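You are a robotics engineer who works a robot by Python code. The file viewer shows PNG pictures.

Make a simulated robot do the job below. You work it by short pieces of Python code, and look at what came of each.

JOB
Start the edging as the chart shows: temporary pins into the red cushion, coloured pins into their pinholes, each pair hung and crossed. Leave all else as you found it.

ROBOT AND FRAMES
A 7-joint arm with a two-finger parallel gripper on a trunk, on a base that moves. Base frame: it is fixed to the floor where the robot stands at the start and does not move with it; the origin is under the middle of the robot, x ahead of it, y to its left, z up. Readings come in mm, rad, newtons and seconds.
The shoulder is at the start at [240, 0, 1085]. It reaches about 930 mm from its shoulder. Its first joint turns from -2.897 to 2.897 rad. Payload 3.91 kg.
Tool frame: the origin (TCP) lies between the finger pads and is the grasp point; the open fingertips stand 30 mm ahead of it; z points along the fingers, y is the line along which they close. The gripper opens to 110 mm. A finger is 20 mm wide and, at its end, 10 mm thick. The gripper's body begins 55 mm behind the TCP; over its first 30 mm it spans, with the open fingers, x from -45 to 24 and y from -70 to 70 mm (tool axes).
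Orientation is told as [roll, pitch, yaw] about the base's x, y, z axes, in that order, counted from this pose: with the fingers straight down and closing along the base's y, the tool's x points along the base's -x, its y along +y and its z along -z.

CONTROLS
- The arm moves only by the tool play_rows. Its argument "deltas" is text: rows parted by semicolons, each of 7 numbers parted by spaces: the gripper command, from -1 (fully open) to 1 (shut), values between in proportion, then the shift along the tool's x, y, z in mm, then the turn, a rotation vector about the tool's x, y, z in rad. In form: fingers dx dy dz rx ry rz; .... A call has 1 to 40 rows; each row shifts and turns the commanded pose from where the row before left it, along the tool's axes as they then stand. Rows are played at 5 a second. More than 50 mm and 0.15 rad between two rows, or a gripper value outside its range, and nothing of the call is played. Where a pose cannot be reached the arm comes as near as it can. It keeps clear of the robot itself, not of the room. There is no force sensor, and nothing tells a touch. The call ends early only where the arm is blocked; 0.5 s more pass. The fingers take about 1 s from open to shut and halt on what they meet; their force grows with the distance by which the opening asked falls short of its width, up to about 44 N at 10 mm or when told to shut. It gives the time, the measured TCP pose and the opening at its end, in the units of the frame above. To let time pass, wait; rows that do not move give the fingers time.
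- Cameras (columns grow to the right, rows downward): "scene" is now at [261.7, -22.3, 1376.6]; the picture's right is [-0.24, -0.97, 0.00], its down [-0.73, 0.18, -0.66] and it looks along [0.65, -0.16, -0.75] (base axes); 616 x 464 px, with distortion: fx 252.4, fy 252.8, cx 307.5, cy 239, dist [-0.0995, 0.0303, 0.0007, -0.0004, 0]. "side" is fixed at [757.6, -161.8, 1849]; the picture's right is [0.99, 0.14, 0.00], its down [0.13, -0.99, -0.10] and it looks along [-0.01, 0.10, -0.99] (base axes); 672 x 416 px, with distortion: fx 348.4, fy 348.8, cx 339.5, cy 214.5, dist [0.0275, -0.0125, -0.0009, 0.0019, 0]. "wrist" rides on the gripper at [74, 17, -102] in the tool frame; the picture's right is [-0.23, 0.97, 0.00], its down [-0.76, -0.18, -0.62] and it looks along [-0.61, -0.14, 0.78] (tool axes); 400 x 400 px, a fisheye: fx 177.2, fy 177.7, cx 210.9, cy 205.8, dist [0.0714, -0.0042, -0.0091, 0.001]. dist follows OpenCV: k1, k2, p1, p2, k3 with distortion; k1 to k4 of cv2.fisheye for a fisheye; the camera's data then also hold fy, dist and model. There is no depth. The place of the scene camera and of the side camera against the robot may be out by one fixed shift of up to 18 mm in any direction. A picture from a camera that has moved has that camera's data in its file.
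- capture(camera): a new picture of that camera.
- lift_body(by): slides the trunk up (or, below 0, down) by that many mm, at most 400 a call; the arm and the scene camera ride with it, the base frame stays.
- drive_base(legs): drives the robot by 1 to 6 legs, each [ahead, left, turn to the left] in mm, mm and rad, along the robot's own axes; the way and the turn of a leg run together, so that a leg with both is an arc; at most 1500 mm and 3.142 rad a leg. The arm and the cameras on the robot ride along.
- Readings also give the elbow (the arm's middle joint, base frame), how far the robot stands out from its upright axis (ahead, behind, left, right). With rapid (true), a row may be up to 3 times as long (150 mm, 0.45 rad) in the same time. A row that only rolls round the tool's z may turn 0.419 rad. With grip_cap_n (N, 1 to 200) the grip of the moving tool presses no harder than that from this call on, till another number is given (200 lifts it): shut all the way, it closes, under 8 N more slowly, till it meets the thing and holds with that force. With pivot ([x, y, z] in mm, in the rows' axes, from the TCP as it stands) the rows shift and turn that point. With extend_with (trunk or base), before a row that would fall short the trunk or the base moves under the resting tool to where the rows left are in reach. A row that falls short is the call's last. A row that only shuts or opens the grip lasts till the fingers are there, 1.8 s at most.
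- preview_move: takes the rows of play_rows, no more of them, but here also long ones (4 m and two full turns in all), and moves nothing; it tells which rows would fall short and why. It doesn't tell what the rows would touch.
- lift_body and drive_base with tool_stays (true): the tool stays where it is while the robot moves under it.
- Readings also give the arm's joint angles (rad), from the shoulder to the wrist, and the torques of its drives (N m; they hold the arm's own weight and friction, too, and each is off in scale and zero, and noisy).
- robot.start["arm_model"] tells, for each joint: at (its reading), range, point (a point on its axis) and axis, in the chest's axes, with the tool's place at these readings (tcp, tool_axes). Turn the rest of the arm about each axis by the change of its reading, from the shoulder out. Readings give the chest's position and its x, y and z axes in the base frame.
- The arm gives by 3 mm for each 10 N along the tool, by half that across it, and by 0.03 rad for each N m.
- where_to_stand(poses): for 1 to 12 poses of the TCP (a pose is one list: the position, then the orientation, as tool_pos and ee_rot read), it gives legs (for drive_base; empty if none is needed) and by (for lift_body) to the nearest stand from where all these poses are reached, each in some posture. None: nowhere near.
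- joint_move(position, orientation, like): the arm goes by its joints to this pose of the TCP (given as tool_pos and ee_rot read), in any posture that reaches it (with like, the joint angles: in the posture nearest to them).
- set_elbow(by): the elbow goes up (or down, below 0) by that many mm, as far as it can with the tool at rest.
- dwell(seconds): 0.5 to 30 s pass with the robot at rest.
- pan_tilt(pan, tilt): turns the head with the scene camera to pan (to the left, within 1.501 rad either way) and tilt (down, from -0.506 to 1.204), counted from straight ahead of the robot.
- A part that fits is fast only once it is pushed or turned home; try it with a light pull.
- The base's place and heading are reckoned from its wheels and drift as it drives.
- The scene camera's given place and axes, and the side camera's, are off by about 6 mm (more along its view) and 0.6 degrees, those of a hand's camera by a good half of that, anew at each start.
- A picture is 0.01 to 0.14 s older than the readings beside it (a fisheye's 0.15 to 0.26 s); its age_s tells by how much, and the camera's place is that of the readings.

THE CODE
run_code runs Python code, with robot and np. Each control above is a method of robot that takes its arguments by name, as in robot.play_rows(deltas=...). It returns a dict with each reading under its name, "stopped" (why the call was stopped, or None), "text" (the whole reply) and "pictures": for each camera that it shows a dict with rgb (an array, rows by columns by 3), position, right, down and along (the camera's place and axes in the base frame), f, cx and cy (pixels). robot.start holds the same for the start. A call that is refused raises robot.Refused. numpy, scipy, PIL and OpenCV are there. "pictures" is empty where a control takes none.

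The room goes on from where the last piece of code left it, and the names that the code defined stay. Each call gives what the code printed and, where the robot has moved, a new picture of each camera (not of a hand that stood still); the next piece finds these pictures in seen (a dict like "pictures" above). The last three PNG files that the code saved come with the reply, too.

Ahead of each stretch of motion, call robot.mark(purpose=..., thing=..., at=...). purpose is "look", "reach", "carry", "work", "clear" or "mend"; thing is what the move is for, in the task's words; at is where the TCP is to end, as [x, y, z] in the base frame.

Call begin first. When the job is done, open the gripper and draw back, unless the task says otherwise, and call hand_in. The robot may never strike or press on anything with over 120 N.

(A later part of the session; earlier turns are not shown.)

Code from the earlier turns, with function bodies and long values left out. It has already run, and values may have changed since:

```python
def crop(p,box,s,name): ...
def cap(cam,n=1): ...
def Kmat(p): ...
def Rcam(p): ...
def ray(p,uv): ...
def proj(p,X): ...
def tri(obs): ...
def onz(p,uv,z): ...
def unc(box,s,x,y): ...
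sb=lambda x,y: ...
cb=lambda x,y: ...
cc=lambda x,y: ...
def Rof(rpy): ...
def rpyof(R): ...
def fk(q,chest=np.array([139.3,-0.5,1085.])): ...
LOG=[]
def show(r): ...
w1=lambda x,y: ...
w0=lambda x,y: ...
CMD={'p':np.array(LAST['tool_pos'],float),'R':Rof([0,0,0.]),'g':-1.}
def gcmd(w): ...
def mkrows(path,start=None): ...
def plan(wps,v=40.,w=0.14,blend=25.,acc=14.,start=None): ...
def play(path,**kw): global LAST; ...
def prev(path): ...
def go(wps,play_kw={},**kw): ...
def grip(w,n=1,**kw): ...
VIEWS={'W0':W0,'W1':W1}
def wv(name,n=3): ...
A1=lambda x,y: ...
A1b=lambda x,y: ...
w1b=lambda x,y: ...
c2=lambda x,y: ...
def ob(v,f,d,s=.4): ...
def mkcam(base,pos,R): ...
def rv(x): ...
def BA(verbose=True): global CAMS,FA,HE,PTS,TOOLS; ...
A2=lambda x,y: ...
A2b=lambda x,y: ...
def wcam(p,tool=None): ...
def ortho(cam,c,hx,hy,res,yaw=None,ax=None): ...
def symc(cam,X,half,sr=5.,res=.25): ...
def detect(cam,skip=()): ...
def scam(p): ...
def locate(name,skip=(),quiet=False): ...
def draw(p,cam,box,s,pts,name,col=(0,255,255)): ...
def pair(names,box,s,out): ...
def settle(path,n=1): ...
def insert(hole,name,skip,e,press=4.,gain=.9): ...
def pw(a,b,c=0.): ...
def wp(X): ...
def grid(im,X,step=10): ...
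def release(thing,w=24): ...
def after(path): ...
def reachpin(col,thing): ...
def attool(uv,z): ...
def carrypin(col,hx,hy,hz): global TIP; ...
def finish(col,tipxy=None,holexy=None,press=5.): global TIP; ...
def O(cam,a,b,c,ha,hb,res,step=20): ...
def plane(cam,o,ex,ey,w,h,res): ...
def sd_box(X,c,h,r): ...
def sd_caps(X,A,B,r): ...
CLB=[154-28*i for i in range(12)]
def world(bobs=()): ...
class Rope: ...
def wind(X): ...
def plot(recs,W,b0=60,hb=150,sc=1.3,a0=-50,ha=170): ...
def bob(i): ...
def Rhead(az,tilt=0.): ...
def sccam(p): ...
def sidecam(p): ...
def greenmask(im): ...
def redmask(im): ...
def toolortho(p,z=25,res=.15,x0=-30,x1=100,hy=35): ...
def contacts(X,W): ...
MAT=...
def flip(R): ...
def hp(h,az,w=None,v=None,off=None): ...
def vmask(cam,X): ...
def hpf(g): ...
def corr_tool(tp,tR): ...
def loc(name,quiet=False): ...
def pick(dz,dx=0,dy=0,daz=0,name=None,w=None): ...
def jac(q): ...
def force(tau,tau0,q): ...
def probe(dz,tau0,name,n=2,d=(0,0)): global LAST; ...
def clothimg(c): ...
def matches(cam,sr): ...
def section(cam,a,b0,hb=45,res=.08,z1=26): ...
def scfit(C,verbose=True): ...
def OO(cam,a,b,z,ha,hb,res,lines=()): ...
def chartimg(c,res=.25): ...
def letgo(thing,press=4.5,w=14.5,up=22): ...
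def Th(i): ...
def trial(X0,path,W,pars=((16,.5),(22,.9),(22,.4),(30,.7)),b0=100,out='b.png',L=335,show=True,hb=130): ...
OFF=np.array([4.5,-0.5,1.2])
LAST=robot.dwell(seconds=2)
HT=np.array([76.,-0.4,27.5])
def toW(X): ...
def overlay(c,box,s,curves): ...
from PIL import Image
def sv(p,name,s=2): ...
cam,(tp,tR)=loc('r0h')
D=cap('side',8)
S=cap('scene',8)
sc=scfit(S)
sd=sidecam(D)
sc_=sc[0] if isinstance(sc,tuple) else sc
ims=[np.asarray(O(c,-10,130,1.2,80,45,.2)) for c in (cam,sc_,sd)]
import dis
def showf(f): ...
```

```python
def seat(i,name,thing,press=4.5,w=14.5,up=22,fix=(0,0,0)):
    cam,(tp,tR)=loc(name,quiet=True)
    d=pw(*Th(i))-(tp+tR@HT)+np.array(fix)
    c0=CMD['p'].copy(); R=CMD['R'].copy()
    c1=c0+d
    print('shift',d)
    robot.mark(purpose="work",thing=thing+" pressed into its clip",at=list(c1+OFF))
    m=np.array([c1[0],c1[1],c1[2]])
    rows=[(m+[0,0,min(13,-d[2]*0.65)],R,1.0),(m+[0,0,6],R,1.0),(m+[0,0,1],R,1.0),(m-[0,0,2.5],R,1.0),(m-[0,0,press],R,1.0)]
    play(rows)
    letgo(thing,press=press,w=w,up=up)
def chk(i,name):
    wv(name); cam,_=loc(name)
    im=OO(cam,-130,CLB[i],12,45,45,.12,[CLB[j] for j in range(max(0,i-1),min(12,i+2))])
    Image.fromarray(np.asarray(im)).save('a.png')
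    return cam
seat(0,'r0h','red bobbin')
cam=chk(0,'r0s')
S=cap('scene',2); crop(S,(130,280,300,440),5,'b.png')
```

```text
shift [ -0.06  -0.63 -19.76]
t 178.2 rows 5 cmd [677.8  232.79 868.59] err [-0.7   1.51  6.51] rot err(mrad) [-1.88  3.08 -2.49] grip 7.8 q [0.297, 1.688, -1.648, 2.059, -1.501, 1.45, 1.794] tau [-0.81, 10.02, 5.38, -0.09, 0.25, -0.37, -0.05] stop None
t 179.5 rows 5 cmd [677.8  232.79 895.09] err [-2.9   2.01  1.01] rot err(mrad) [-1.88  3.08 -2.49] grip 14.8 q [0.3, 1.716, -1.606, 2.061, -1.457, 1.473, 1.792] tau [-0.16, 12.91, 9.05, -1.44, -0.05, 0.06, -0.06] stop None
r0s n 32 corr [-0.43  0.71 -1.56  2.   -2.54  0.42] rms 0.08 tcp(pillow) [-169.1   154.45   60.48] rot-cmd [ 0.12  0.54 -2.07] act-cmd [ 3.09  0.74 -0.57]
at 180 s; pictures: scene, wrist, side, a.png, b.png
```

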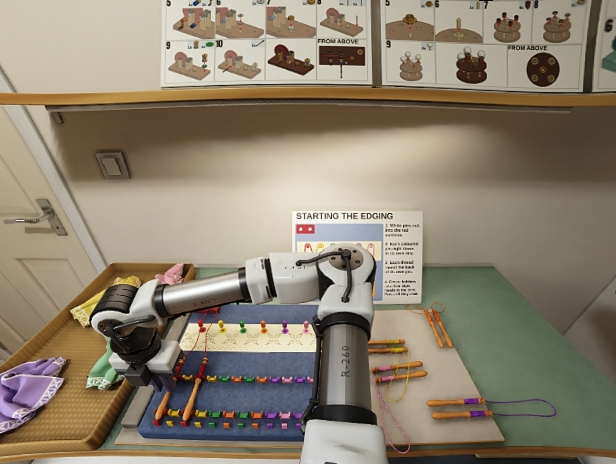

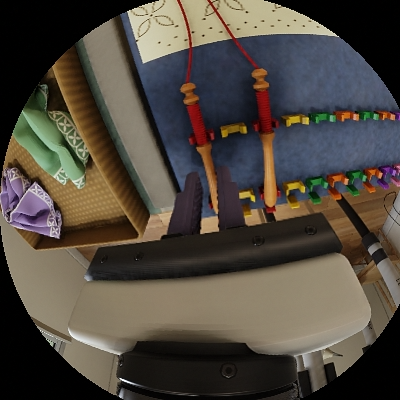

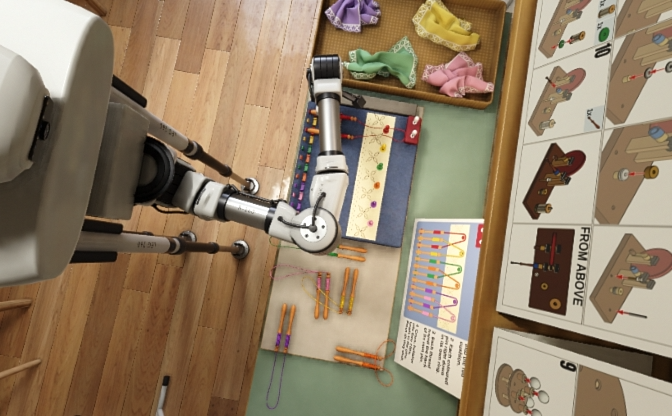

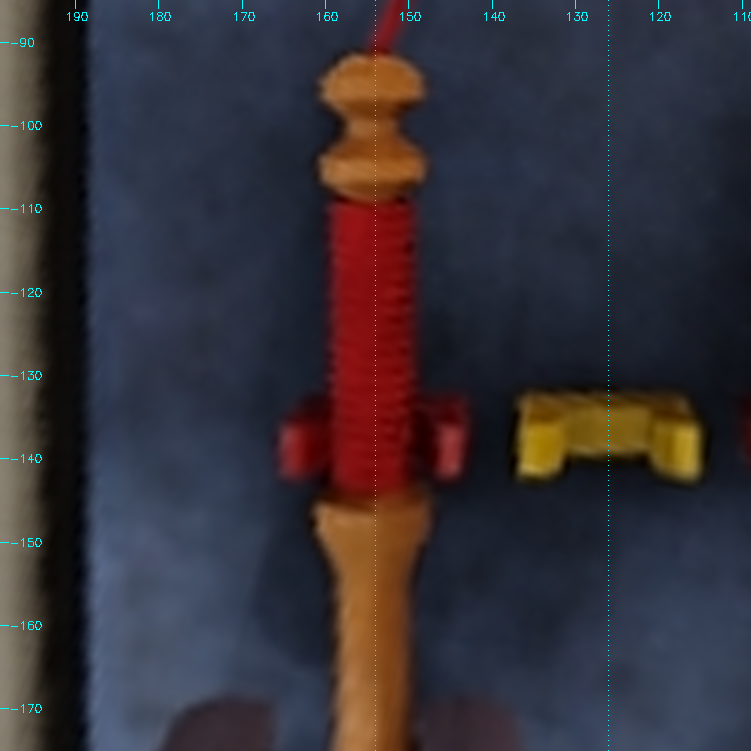

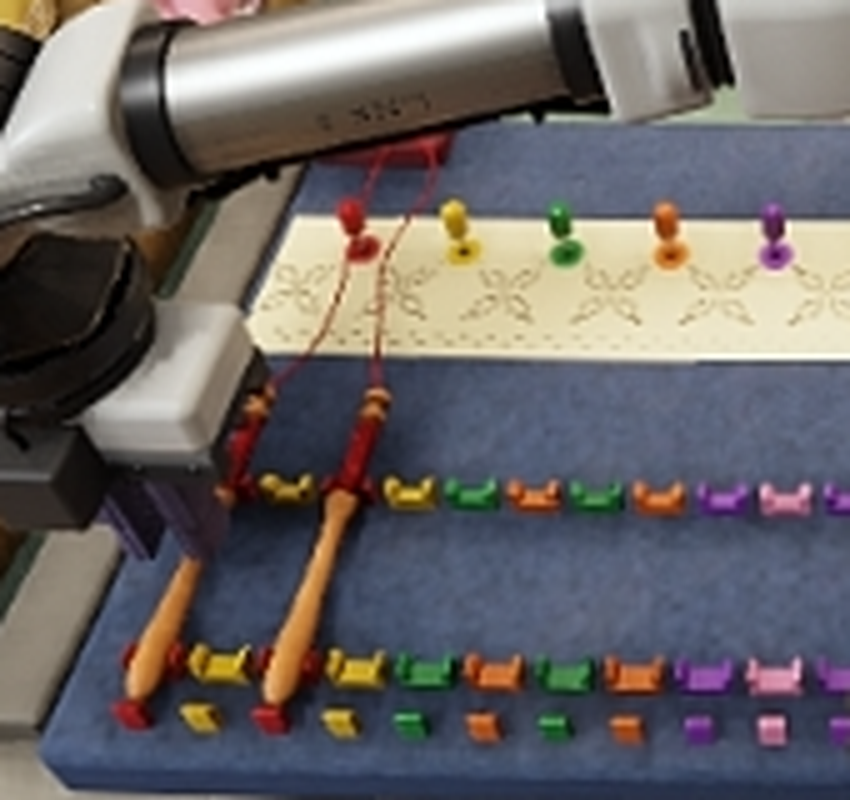

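```python
D=cap('side',10); S=cap('scene',10)
sc=scfit(S); sd=sidecam(D)
ims=[np.asarray(O(c,-90,-330,-33,130,130,.36)) for c in (sc,sd)]
Image.fromarray(np.hstack(ims)).save('a.png')
crop(S,(365,330,445,420),11,'b.png'); crop(D,(280,255,375,335),11,'c.png')
print(MAT)
```

```text
scene fit 15 [ 0.34 -0.21  0.3   0.89  0.63 -0.67] 0.06710395735580645
{'G1': ((-128, -220, -31), (6, -220, -31)), 'G2': ((-128, -246, -31), (6, -246, -31)), 'Y1': ((-15, -410, -31), (-16, -275, -31)), 'Y2': ((-41, -410, -31), (-42, -275, -31)), 'P1': ((-94, -299, -31), (-82, -433, -31)), 'P2': ((-120, -301, -31), (-108, -435, -31))}
at 180 s; pictures: a.png, b.png, c.png
```

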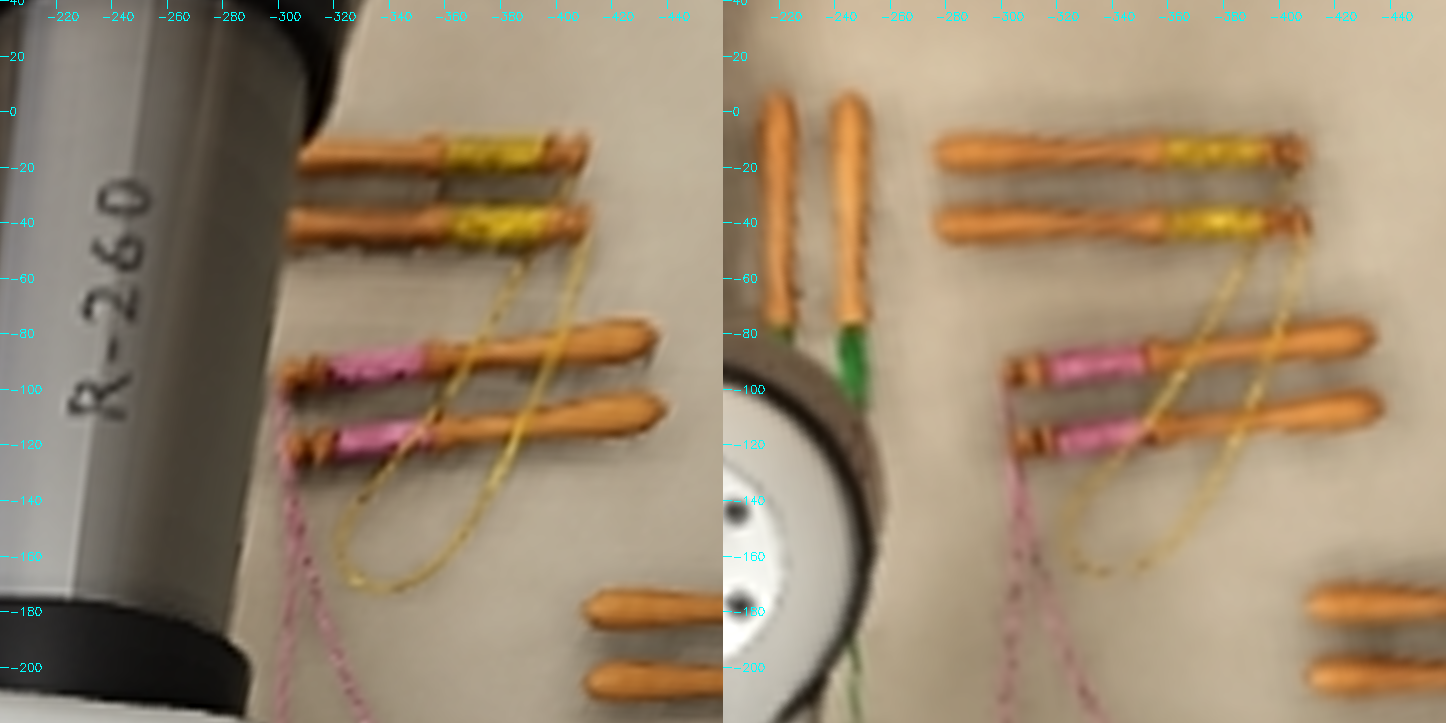

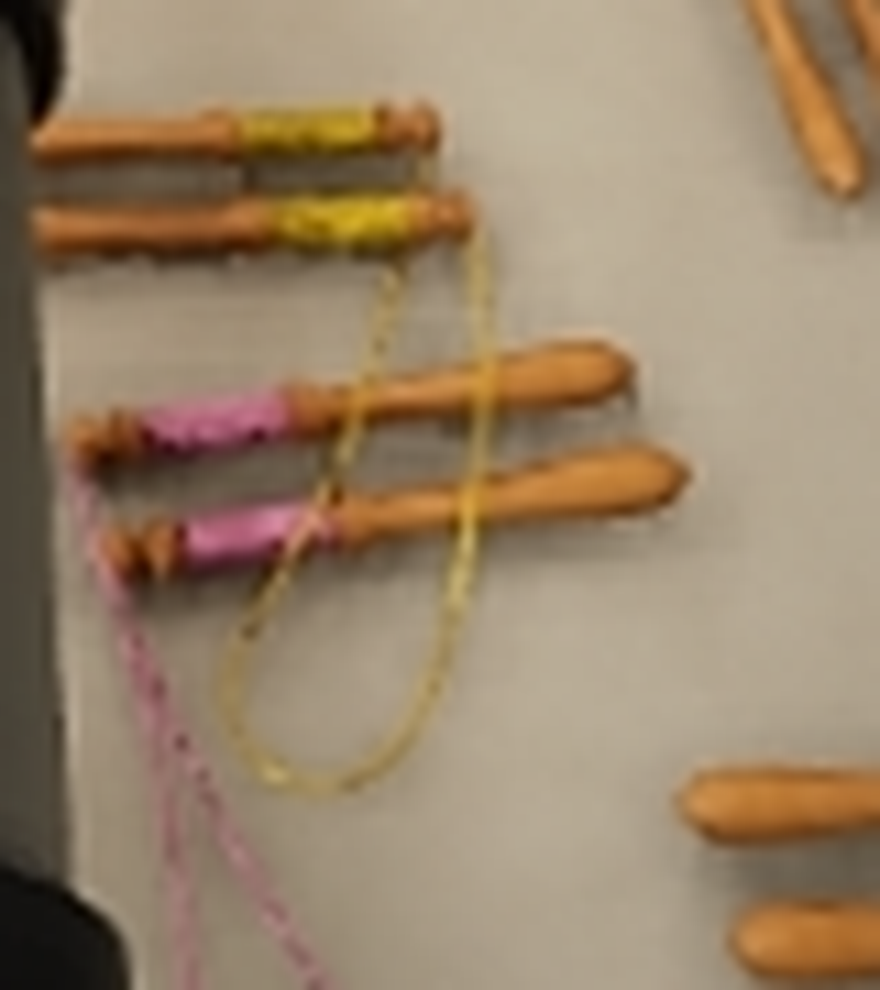

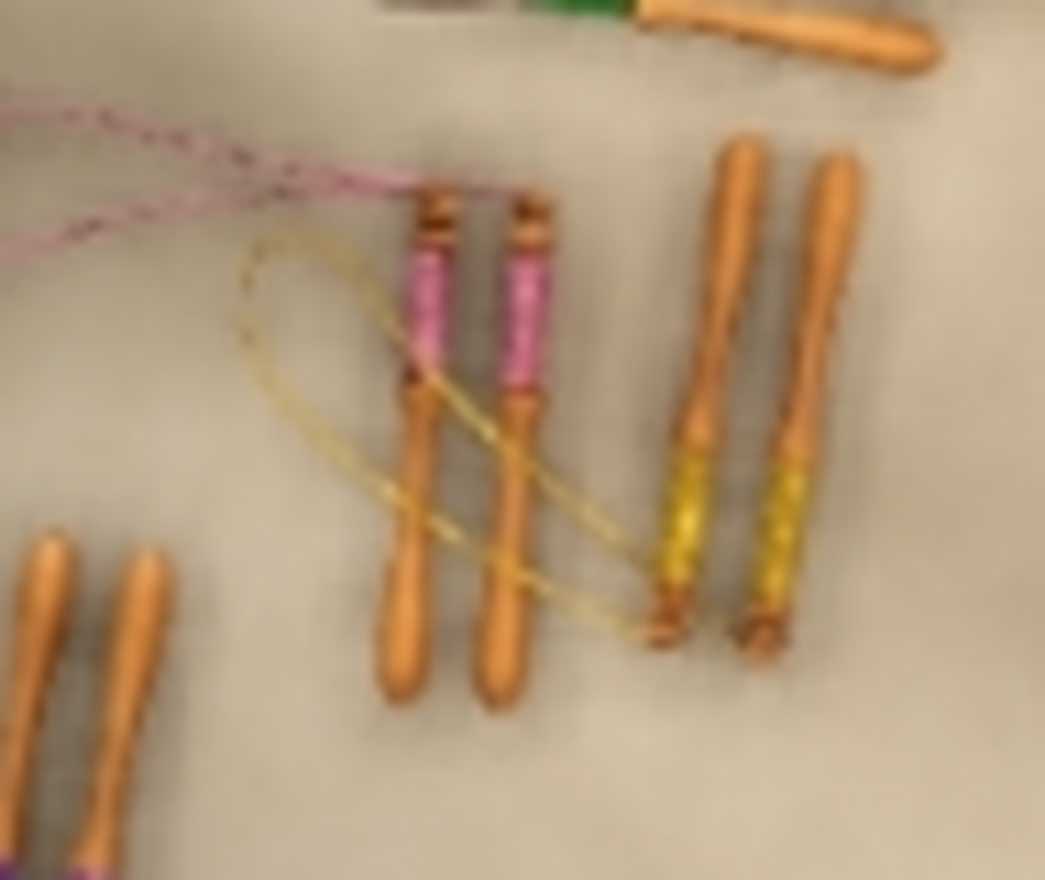

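```python
HT=np.array([77.0,0,27.5])
d2r=np.pi/180
def tcpw(a,b,z,az,w=None,v=None,off=None):
    t=(pw(a,b,z)-(OFF if off is None else np.array(off)),Rhead(az),w)
    return t if v is None else t+(v,)
print(Rhead(0), Rhead(-np.pi/2))
```

```text
[[ 1.   -0.04  0.  ]
 [-0.04 -1.    0.  ]
 [ 0.    0.   -1.  ]] [[-0.04 -1.    0.  ]
 [-1.    0.04  0.  ]
 [ 0.    0.   -1.  ]]
at 180 s; pictures: none, as the robot has not moved
```

```python
azY=-90.4*d2r
hov=hp((-41,-410,-32+28),azY,17,22,off=np.array([3,1,0.5]))
wps=[tcpw(-165,140,100,-3*d2r,17),tcpw(-120,-150,110,-55*d2r,17,45),(hov[0]+[0,0,55],hov[1],17,45),hov]
path=plan(wps,v=40,blend=30)
print(len(path), wp(hov[0]))
prev(path)
```

```text
18 [ -43.42 -334.12   23.  ]
every row is in reach
at 180 s; pictures: scene, wrist, side
```

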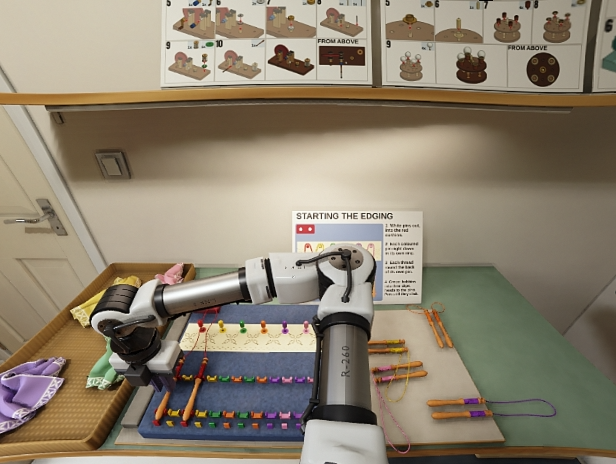

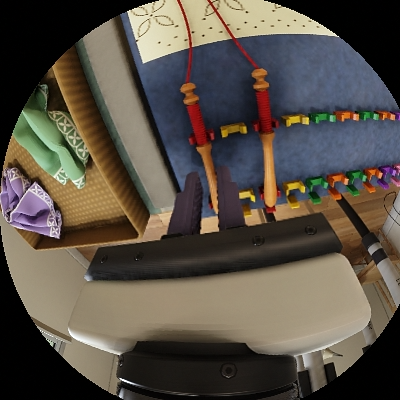

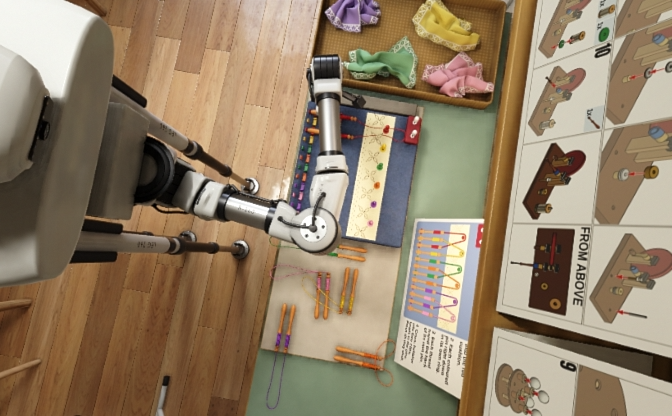

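```python
robot.mark(purpose="reach",thing="first yellow bobbin",at=list(hov[0]-[0,0,27]))
play(settle(path,1))
p=wv('y2h'); 
Image.fromarray(toolortho(p,24.7+28,0.16,-30,110,45)).save('a.png')
print(wp(np.array(LAST['tool_pos'])))
```

```text
t 183.7 rows 19 cmd [ 787.37 -259.58  857.05] err [-0.27  2.18  2.65] rot err(mrad) [-0.78  5.04  4.28] grip 16.8 q [1.381, 1.653, -1.679, 1.888, -1.525, 1.449, 2.112] tau [0.36, 13.84, 9.42, -0.86, -0.09, -0.08, -0.06] stop None
[ -43.77 -331.95   25.65]
at 184 s; pictures: scene, wrist, side, a.png
```

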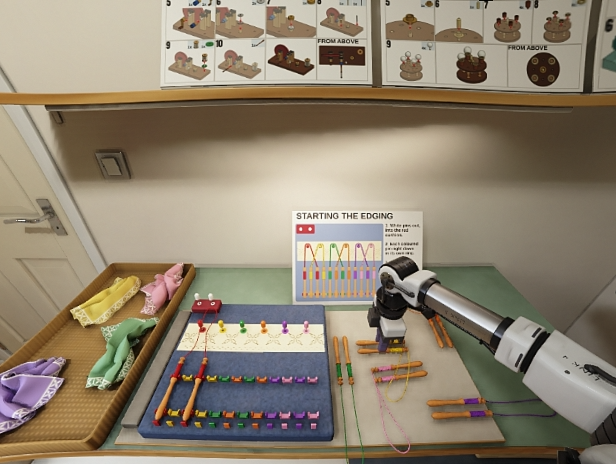

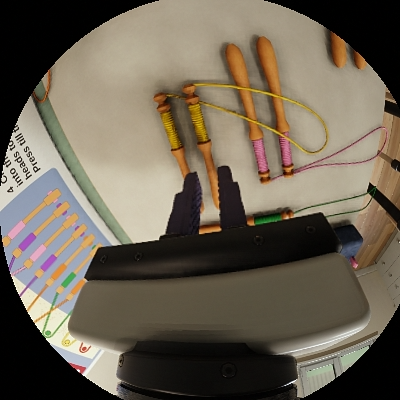

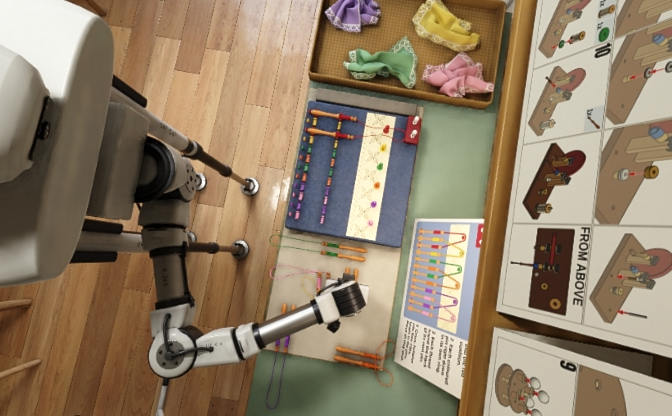

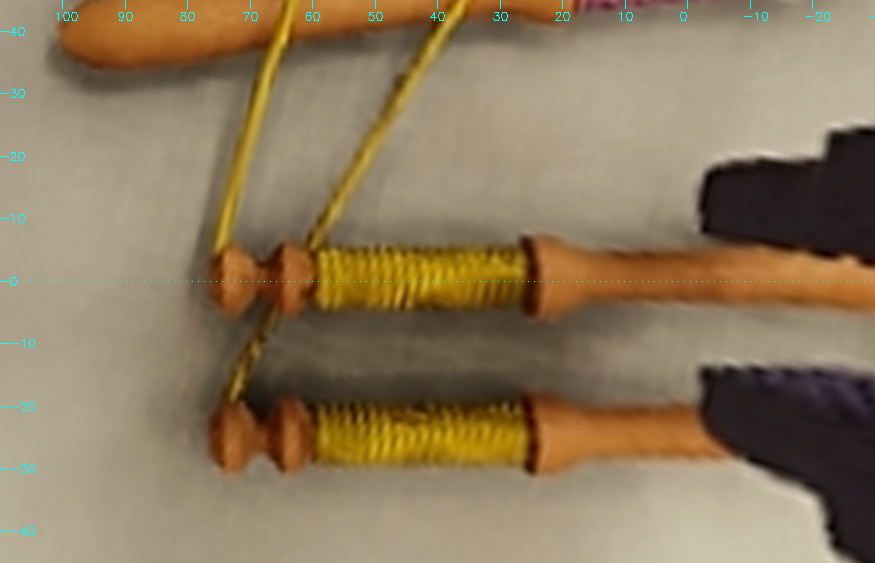

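```python
pick(30,dx=-0.4,dy=0.5,daz=0,name='y2g')
print(wp(np.array(LAST['tool_pos'])))
```

```text
t 186.3 rows 6 cmd [ 786.89 -259.15  827.05] err [-1.29  2.35  2.65] rot err(mrad) [-0.81  4.04 -1.72] grip 8.1 q [1.374, 1.618, -1.73, 1.881, -1.573, 1.41, 2.121] tau [0.07, 14.35, 9.6, -0.33, -0.05, -0.01, -0.02] stop None
[ -45.3  -331.41   -4.35]
at 186 s; pictures: scene, wrist, side, a.png
```

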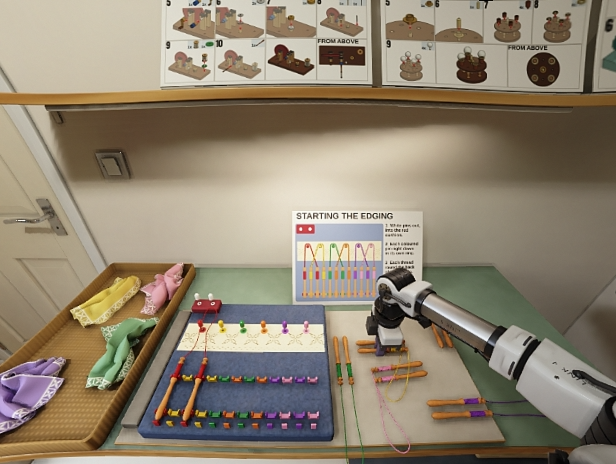

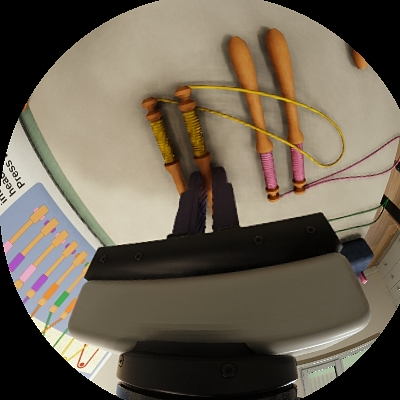

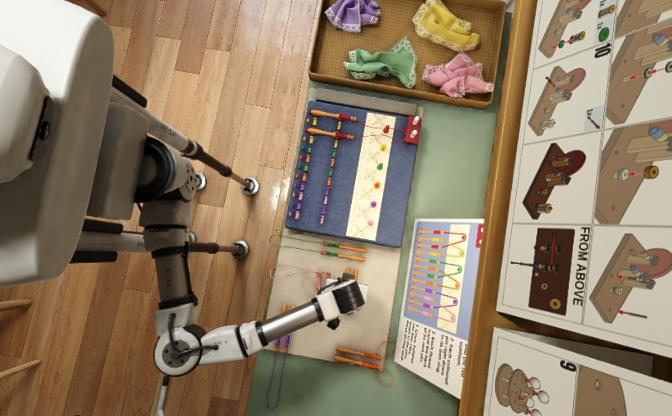

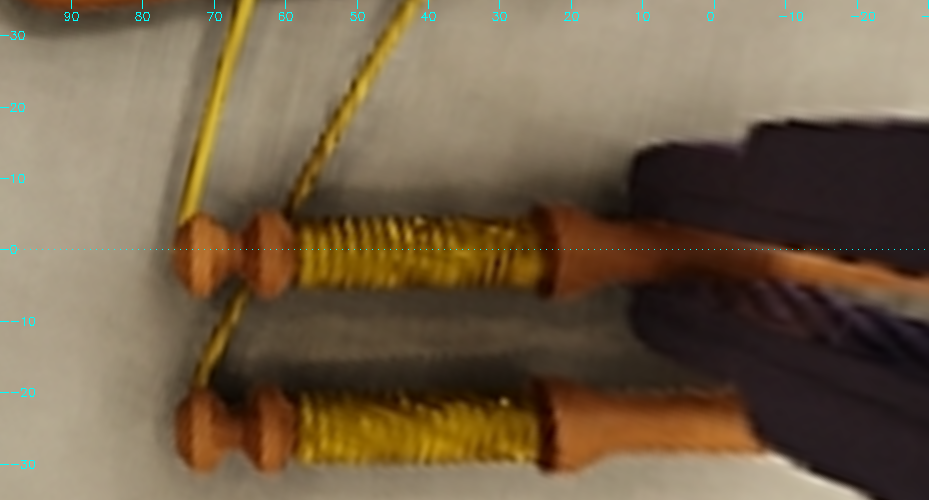

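```python
HT=np.array([75.7,-0.6,27.5])
showf(trial); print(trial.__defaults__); showf(Rope.__init__); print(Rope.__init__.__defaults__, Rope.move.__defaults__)
showf(world)
```

```text
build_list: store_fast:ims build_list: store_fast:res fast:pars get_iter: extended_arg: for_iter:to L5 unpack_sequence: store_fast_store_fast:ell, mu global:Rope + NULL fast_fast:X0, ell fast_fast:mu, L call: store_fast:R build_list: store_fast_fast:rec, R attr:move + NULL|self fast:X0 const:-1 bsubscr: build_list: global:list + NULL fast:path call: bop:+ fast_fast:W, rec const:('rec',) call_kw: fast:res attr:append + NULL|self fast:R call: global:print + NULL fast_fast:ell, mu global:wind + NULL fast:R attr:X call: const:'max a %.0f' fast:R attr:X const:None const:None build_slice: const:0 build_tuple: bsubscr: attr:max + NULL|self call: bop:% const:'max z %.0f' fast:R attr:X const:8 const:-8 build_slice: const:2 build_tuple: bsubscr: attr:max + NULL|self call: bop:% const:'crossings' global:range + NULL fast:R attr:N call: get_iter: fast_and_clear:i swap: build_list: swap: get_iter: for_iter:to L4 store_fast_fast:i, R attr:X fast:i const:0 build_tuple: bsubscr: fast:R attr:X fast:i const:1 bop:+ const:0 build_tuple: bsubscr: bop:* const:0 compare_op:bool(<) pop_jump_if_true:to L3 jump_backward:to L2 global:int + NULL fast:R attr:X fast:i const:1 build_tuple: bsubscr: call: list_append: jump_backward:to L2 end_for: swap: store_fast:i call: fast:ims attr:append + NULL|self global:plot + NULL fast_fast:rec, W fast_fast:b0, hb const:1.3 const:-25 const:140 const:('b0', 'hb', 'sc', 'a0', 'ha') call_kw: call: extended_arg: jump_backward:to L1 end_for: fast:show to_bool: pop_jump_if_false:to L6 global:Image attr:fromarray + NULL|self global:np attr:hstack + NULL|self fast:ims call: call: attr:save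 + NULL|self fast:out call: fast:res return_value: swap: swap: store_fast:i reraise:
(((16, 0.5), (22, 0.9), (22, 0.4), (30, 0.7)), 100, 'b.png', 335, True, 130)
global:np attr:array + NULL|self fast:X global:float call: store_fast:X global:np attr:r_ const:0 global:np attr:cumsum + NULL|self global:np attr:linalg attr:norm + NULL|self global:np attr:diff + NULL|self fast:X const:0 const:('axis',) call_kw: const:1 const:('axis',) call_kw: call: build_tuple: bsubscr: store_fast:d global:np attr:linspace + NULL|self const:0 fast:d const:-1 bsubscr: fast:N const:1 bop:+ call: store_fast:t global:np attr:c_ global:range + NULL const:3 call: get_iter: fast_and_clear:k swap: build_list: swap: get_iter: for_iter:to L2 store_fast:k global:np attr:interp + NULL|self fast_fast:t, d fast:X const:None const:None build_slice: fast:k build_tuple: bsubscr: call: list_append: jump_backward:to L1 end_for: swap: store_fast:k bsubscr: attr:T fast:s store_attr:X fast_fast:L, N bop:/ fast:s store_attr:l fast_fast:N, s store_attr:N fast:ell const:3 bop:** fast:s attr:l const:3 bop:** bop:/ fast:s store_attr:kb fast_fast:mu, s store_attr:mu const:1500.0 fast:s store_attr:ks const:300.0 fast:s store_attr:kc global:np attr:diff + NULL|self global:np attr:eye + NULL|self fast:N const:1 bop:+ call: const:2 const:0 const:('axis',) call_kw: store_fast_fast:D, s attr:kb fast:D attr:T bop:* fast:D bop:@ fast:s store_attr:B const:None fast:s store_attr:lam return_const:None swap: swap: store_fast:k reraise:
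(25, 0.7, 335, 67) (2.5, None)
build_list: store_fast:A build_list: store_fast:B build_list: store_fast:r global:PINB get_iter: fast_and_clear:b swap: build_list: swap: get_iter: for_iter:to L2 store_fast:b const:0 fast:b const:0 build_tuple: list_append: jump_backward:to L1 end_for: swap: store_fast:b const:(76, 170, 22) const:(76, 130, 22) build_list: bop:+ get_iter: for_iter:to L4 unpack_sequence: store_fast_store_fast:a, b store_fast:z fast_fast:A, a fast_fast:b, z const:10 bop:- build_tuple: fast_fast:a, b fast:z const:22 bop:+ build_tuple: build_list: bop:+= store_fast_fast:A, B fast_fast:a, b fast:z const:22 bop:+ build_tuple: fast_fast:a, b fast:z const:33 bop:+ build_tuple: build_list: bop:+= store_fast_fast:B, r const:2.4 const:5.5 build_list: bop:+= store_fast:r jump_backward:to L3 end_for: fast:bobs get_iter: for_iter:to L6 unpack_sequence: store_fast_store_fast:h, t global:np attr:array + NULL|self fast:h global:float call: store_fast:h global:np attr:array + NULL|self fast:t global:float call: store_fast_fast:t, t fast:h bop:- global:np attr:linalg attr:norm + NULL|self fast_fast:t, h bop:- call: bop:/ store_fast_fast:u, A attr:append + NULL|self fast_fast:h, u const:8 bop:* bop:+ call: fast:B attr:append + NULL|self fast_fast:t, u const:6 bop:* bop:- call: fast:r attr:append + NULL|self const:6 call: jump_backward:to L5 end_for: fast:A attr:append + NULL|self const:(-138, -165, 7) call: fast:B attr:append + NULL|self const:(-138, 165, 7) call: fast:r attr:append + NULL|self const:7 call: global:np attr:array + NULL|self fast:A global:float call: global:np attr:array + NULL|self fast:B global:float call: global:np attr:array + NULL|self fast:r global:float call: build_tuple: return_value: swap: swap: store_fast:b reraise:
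at 186 s; pictures: none, as the robot has not moved
```

```python
MAT['PU1']=((-176,-547,-31),(-177,-411,-31)); MAT['PU2']=((-202,-547,-31),(-203,-411,-31))
MAT['O1']=((99,-514,-31),(-37,-509,-31)); MAT['O2']=((99,-541,-31),(-37,-535,-31))
XY=np.array([(-15,-410,-31),(-41,-395,-37),(-90,-366,-24),(-115,-352,-24),(-145,-328,-34),(-162,-325,-37),(-168,-340,-37),(-155,-365,-35),(-112,-388,-24),(-85,-398,-24),(-41,-410,-31)],float)
Wy=world([MAT[k] for k in('G1','G2','P1','P2','Y1')]+[bob(0),bob(2)])
pathY=[(-48,-400,20),(-75,-350,120),(-92,-250,130),(-92,-175,70),(-91.6,-154,32),(-91.6,-154,12.5)]
resY=trial(XY,pathY,Wy,pars=((22,0.5),(32,0.7)),b0=-280,L=345,hb=170,out='a.png')
```

```text
22 0.5 [0, 0, 0, 0, 0, 0] max a -15 max z 2 crossings []
32 0.7 [0, 0, 0, 0, 0, 0] max a -15 max z -0 crossings []
at 186 s; pictures: a.png
```

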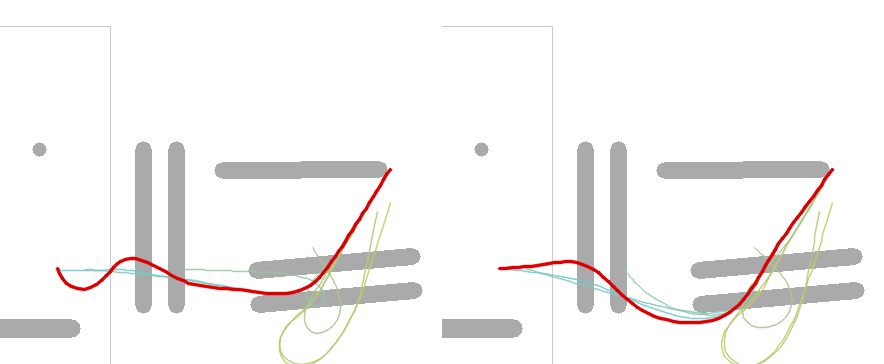

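```python
h=Th(11)
c=CMD['p']
wps=[(c+[0,0,35],CMD['R'],None,20),hp((-56,-365,115),-80*d2r,None,35),hp((-66,-255,130),-35*d2r,None,35),hp((-86,-172,72),-3*d2r,None,28),hp((h[0],h[1],h[2]+20),0,None,18,off=np.array([3.5,1,1.5]))]
path=plan(wps,v=35,blend=25)
print(len(path))
robot.mark(purpose="carry",thing="first yellow bobbin to a resting place within its thread's reach",at=list(wps[-1][0]-[0,0,20]))
play(settle(path,1))
p=wv('y2p'); cam,(tp,tR)=loc('y2p')
print(wp(tp+tR@HT),h)
Image.fromarray(toolortho(p,24.5)).save('a.png')
S=cap('scene',2); crop(S,(290,300,450,440),6,'b.png')
```

```text
19
t 190.4 rows 20 cmd [667.11 -76.05 892.55] err [-2.01  3.15  3.85] rot err(mrad) [-2.75  6.12 -4.49] grip 8.1 q [1.292, 1.618, -1.534, 2.443, -1.51, 1.562, 1.194] tau [0.22, 10.63, 7.93, -0.85, -0.09, -0.07, 0.03] stop None
y2p n 57 corr [ 0.57 -1.29  2.82  3.82  0.1  -0.45] rms 0.07 tcp(pillow) [-165.78 -155.37   65.15] rot-cmd [ 1.07  6.23 -4.93] act-cmd [ 4.97 -0.13  6.65]
[ -90.25 -155.12   37.18] [ -91.6 -153.7   12.5]
at 190 s; pictures: scene, wrist, side, a.png, b.png
```

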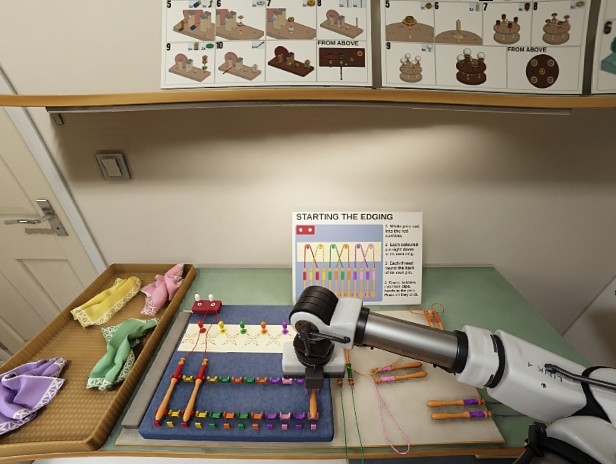

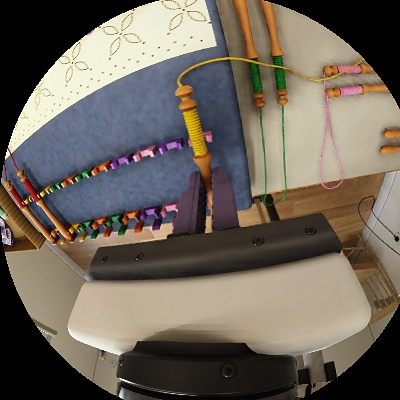

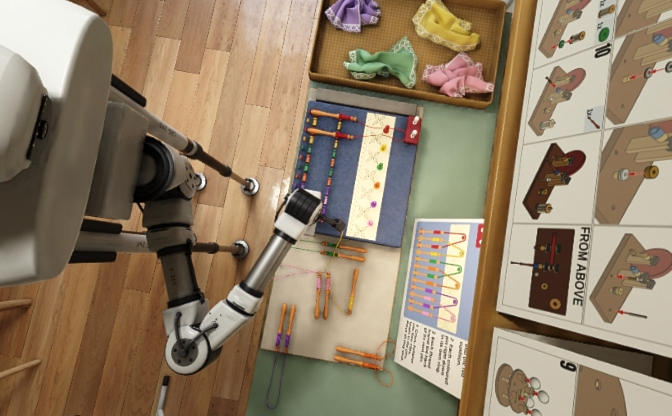

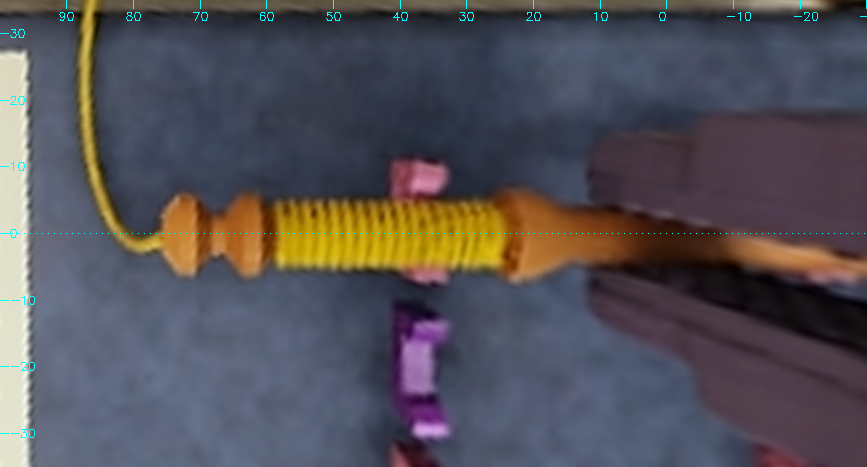

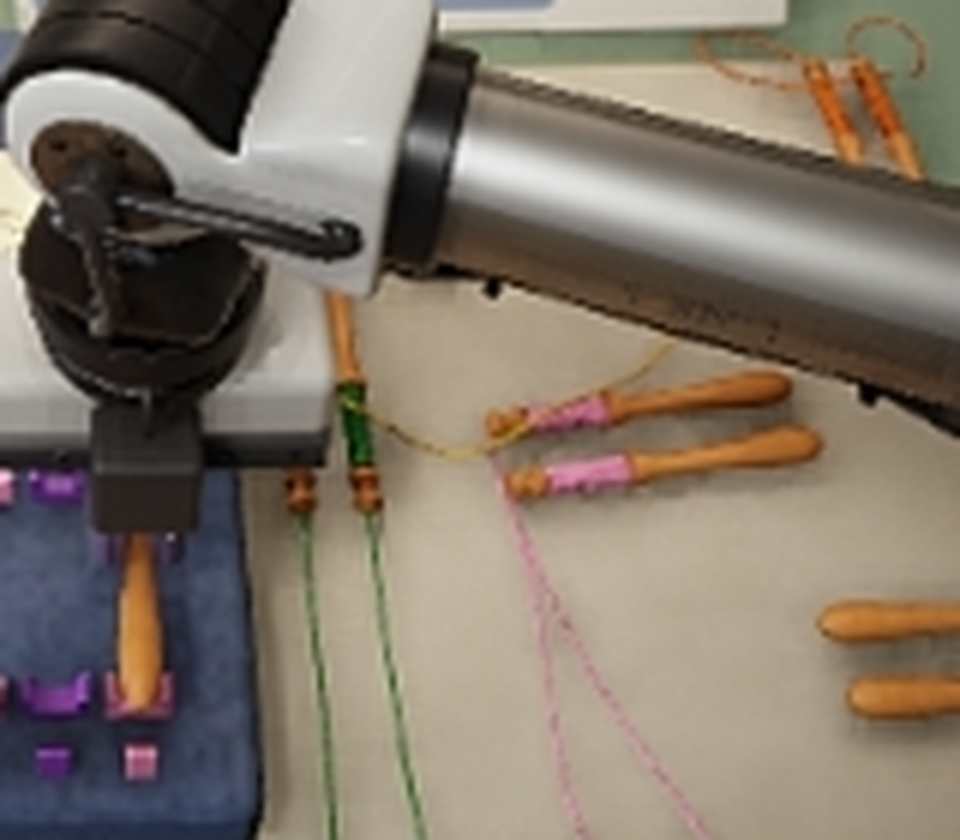

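```python
def park(i,name,thing,w=15,dz=0.3):
    cam,(tp,tR)=loc(name,quiet=True)
    d=pw(*Th(i))-(tp+tR@HT)+[0,0,dz]
    m=CMD['p']+d; R=CMD['R'].copy()
    print('shift',d)
    play([(m+[0,0,min(13,-d[2]*0.6)],R,1.0),(m+[0,0,5],R,1.0),(m,R,1.0),(m,R,gcmd(w))])
    return m
mpark=park(11,'y2p','yellow bobbin')
Rpark=CMD['R'].copy()
hov=hp((-15,-410,-32+28),azY,17,22,off=np.array([3,1,0.5]))
hov=(hov[0]+[0.3,1.0,0],)+hov[1:]
wps=[(mpark+[0,0,25],Rpark,16,16),tcpw(-140,-190,100,-20*d2r,17,35),(hov[0]+[-10,15,55],Rhead(azY+4*d2r),17,40),hov]
path=plan(wps,v=40,blend=25)
robot.mark(purpose="reach",thing="second yellow bobbin",at=list(hov[0]-[0,0,30]))
play(settle(path,1))
p=wv('y1h'); 
Image.fromarray(toolortho(p,24.7+30,0.16,-30,110,45)).save('a.png')
print(wp(np.array(LAST['tool_pos'])))
```

```text
shift [ -1.29   1.47 -24.38]
t 191.8 rows 4 cmd [665.82 -74.59 868.17] err [-1.12  2.49  4.23] rot err(mrad) [-2.76  6.11 -1.49] grip 15.0 q [1.288, 1.593, -1.609, 2.447, -1.581, 1.532, 1.197] tau [0.5, 10.99, 7.76, 0.05, -0.08, -0.02, -0.06] stop None
t 195.5 rows 18 cmd [ 812.99 -260.86  857.05] err [-2.19  1.06  1.25] rot err(mrad) [-1.05 -0.96  3.28] grip 16.3 q [1.325, 1.602, -1.656, 1.805, -1.56, 1.482, 2.091] tau [0.35, 14.7, 9.68, -0.14, -0.16, -0.09, 0.03] stop None
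[ -20.   -333.43   24.25]
at 196 s; pictures: scene, wrist, side, a.png
```

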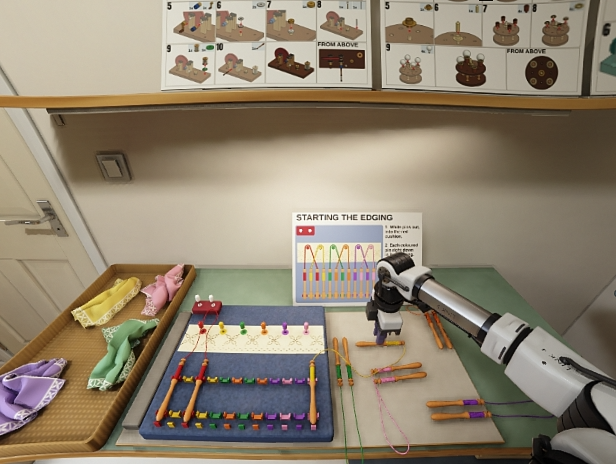

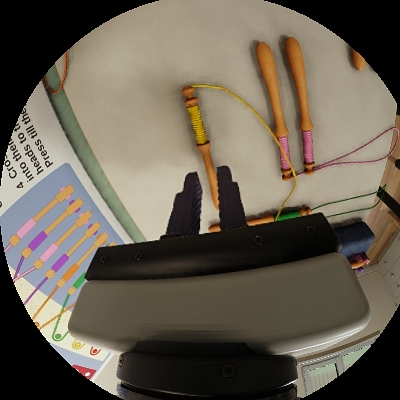

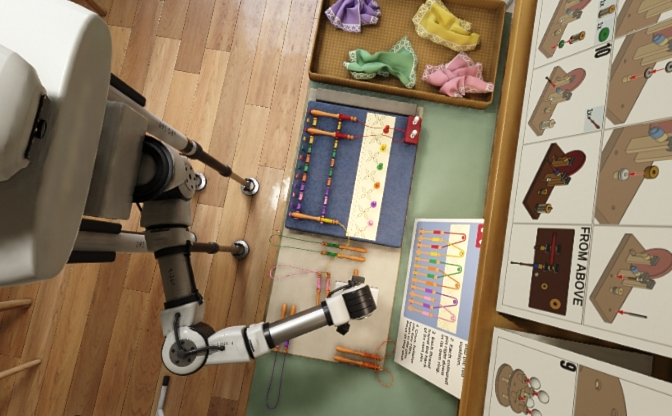

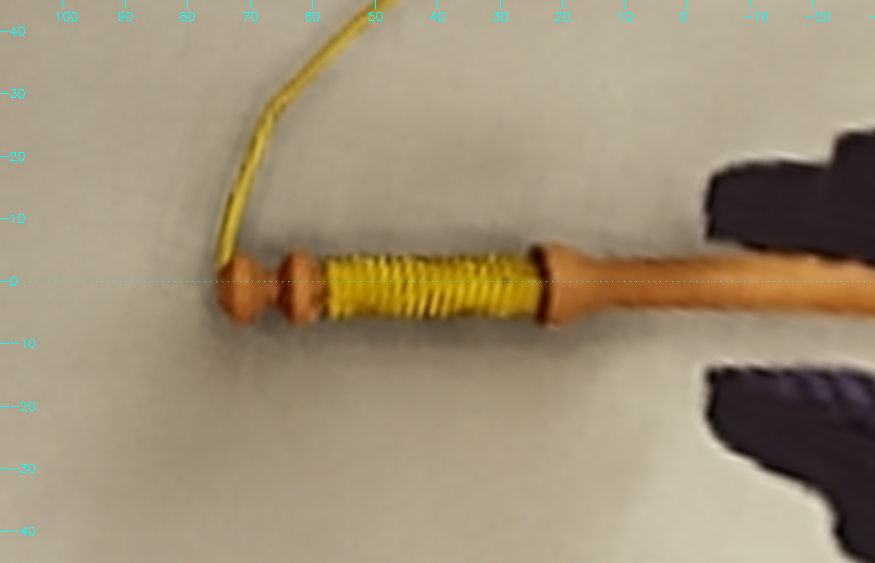

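```python
pick(29,dx=-0.8,dy=-0.4,daz=0,name='y1g')
print(wp(np.array(LAST['tool_pos'])))
XY1=np.array([(-91.6,-154,12.5),(-70,-165,3),(-70,-195,0),(-88,-230,-22),(-106,-270,-33),(-100,-310,-24),(-85,-345,-28),(-45,-400,-36),(-15,-410,-31)],float)
Wy=world([MAT[k] for k in('G1','G2','P1','P2')]+[bob(0),bob(2),bob(11)])
pathY=[(-18,-405,20),(-45,-350,130),(-62,-240,160),(-65,-100,150),(-70,20,110),(-88,65,55),(-91.6,70.3,32),(-91.6,70.3,12.5)]
resY=trial(XY1,pathY,Wy,pars=((22,0.5),(32,0.7)),b0=-160,L=345,hb=280,out='b.png')
```

```text
t 197.6 rows 6 cmd [ 813.43 -260.08  828.05] err [-1.33  2.38  3.25] rot err(mrad) [-3.04 -0.87  3.28] grip 8.0 q [1.316, 1.569, -1.7, 1.794, -1.602, 1.447, 2.093] tau [0.11, 15.01, 9.68, -0.37, 0.0, -0.03, -0.07] stop None
[ -18.78 -331.28   -2.75]
22 0.5 [0, 0, 0, 0, 0, 0] max a -53 max z 1 crossings []
32 0.7 [0, 0, 0, 0, 0, 0] max a -50 max z 1 crossings []
at 198 s; pictures: scene, wrist, side, a.png, b.png
```

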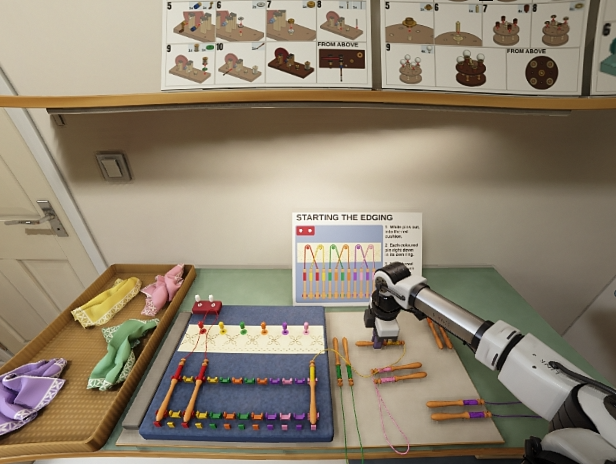

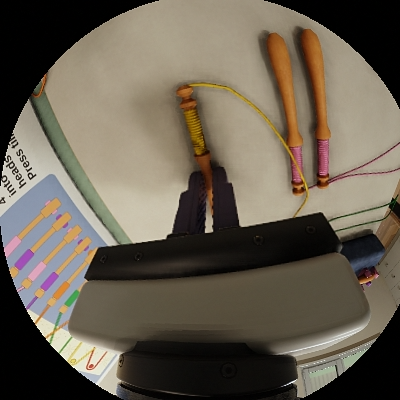

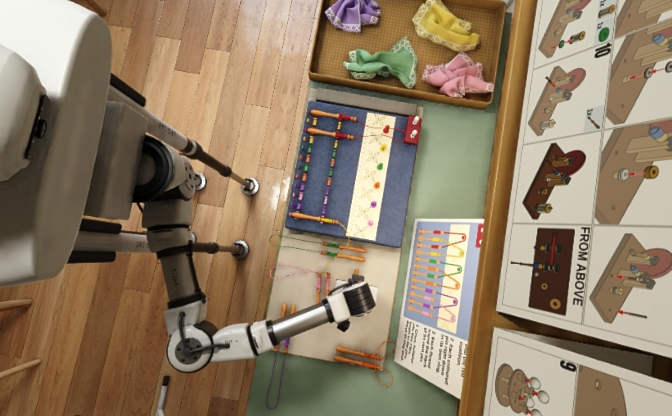

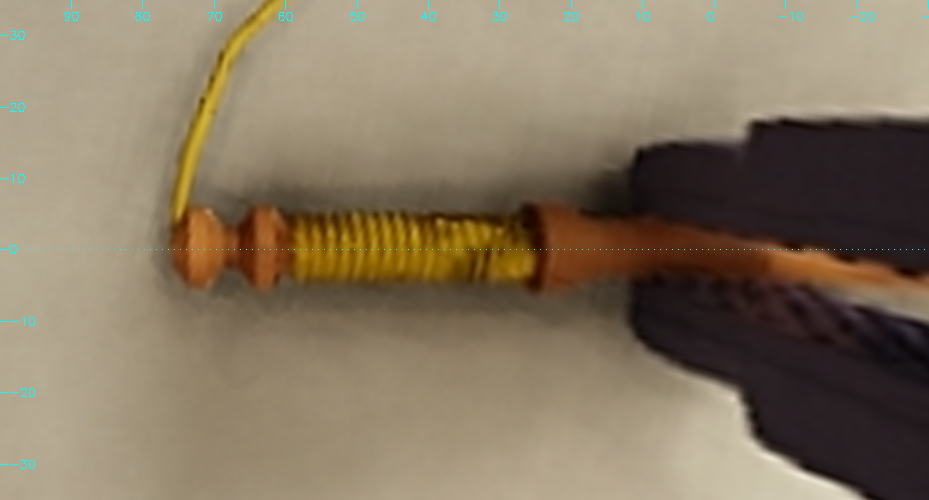

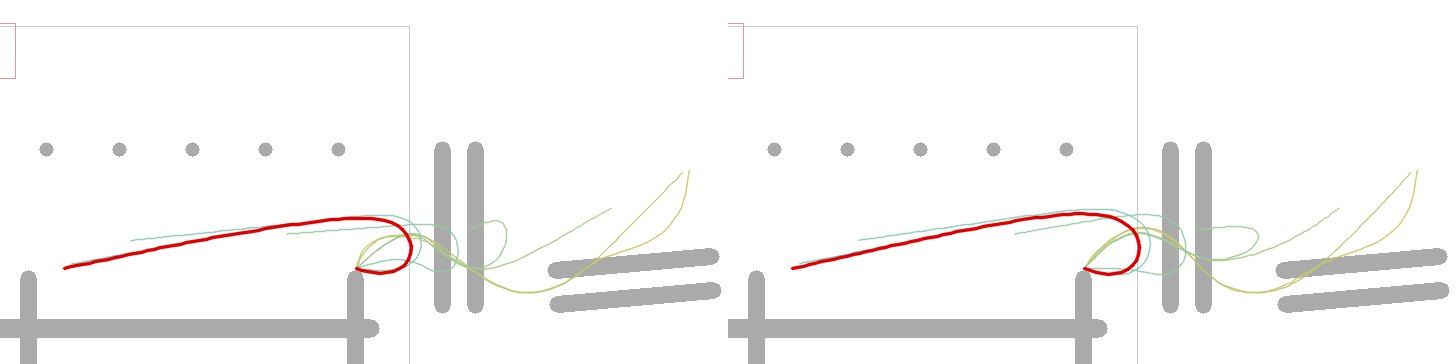

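```python
HT=np.array([76.0,0,28.8])
h=Th(3); c=CMD['p']
wps=[(c+[0,0,35],CMD['R'],None,20),hp((-42,-360,125),-80*d2r,None,35),hp((-60,-240,160),-42*d2r,None,35),hp((-63,-100,150),-8*d2r,None,38),hp((-68,20,110),0,None,36),hp((-88,66,58),0,None,26),hp((h[0],h[1],h[2]+20),0,None,16,off=np.array([4.6,0,2.5]))]
path=plan(wps,v=35,blend=25)
print(len(path))
robot.mark(purpose="carry",thing="yellow bobbin to its right-hand clip",at=list(wps[-1][0]-[0,0,20]))
play(settle(path,1))
p=wv('y3h'); cam,(tp,tR)=loc('y3h')
print(wp(tp+tR@HT),h)
Image.fromarray(toolortho(p,24.5)).save('a.png')
S=cap('scene',2); crop(S,(150,300,370,440),5,'b.png')
```

```text
25
t 203.0 rows 26 cmd [674.49 149.39 892.85] err [-2.39  0.91  1.15] rot err(mrad) [-1.    0.04 -1.5 ] grip 8.0 q [0.555, 1.688, -1.595, 2.244, -1.494, 1.478, 1.723] tau [0.38, 11.28, 8.43, -1.18, -0.14, -0.08, -0.05] stop None
y3h n 29 corr [0.02 0.25 1.   1.38 1.3  0.05] rms 0.07 tcp(pillow) [-168.12   69.47   60.95] rot-cmd [ 0.38  1.34 -1.44] act-cmd [ 4.04 -0.81  2.15]
[-92.16  69.37  32.05] [-91.6  70.3  12.5]
at 203 s; pictures: scene, wrist, side, a.png, b.png
```

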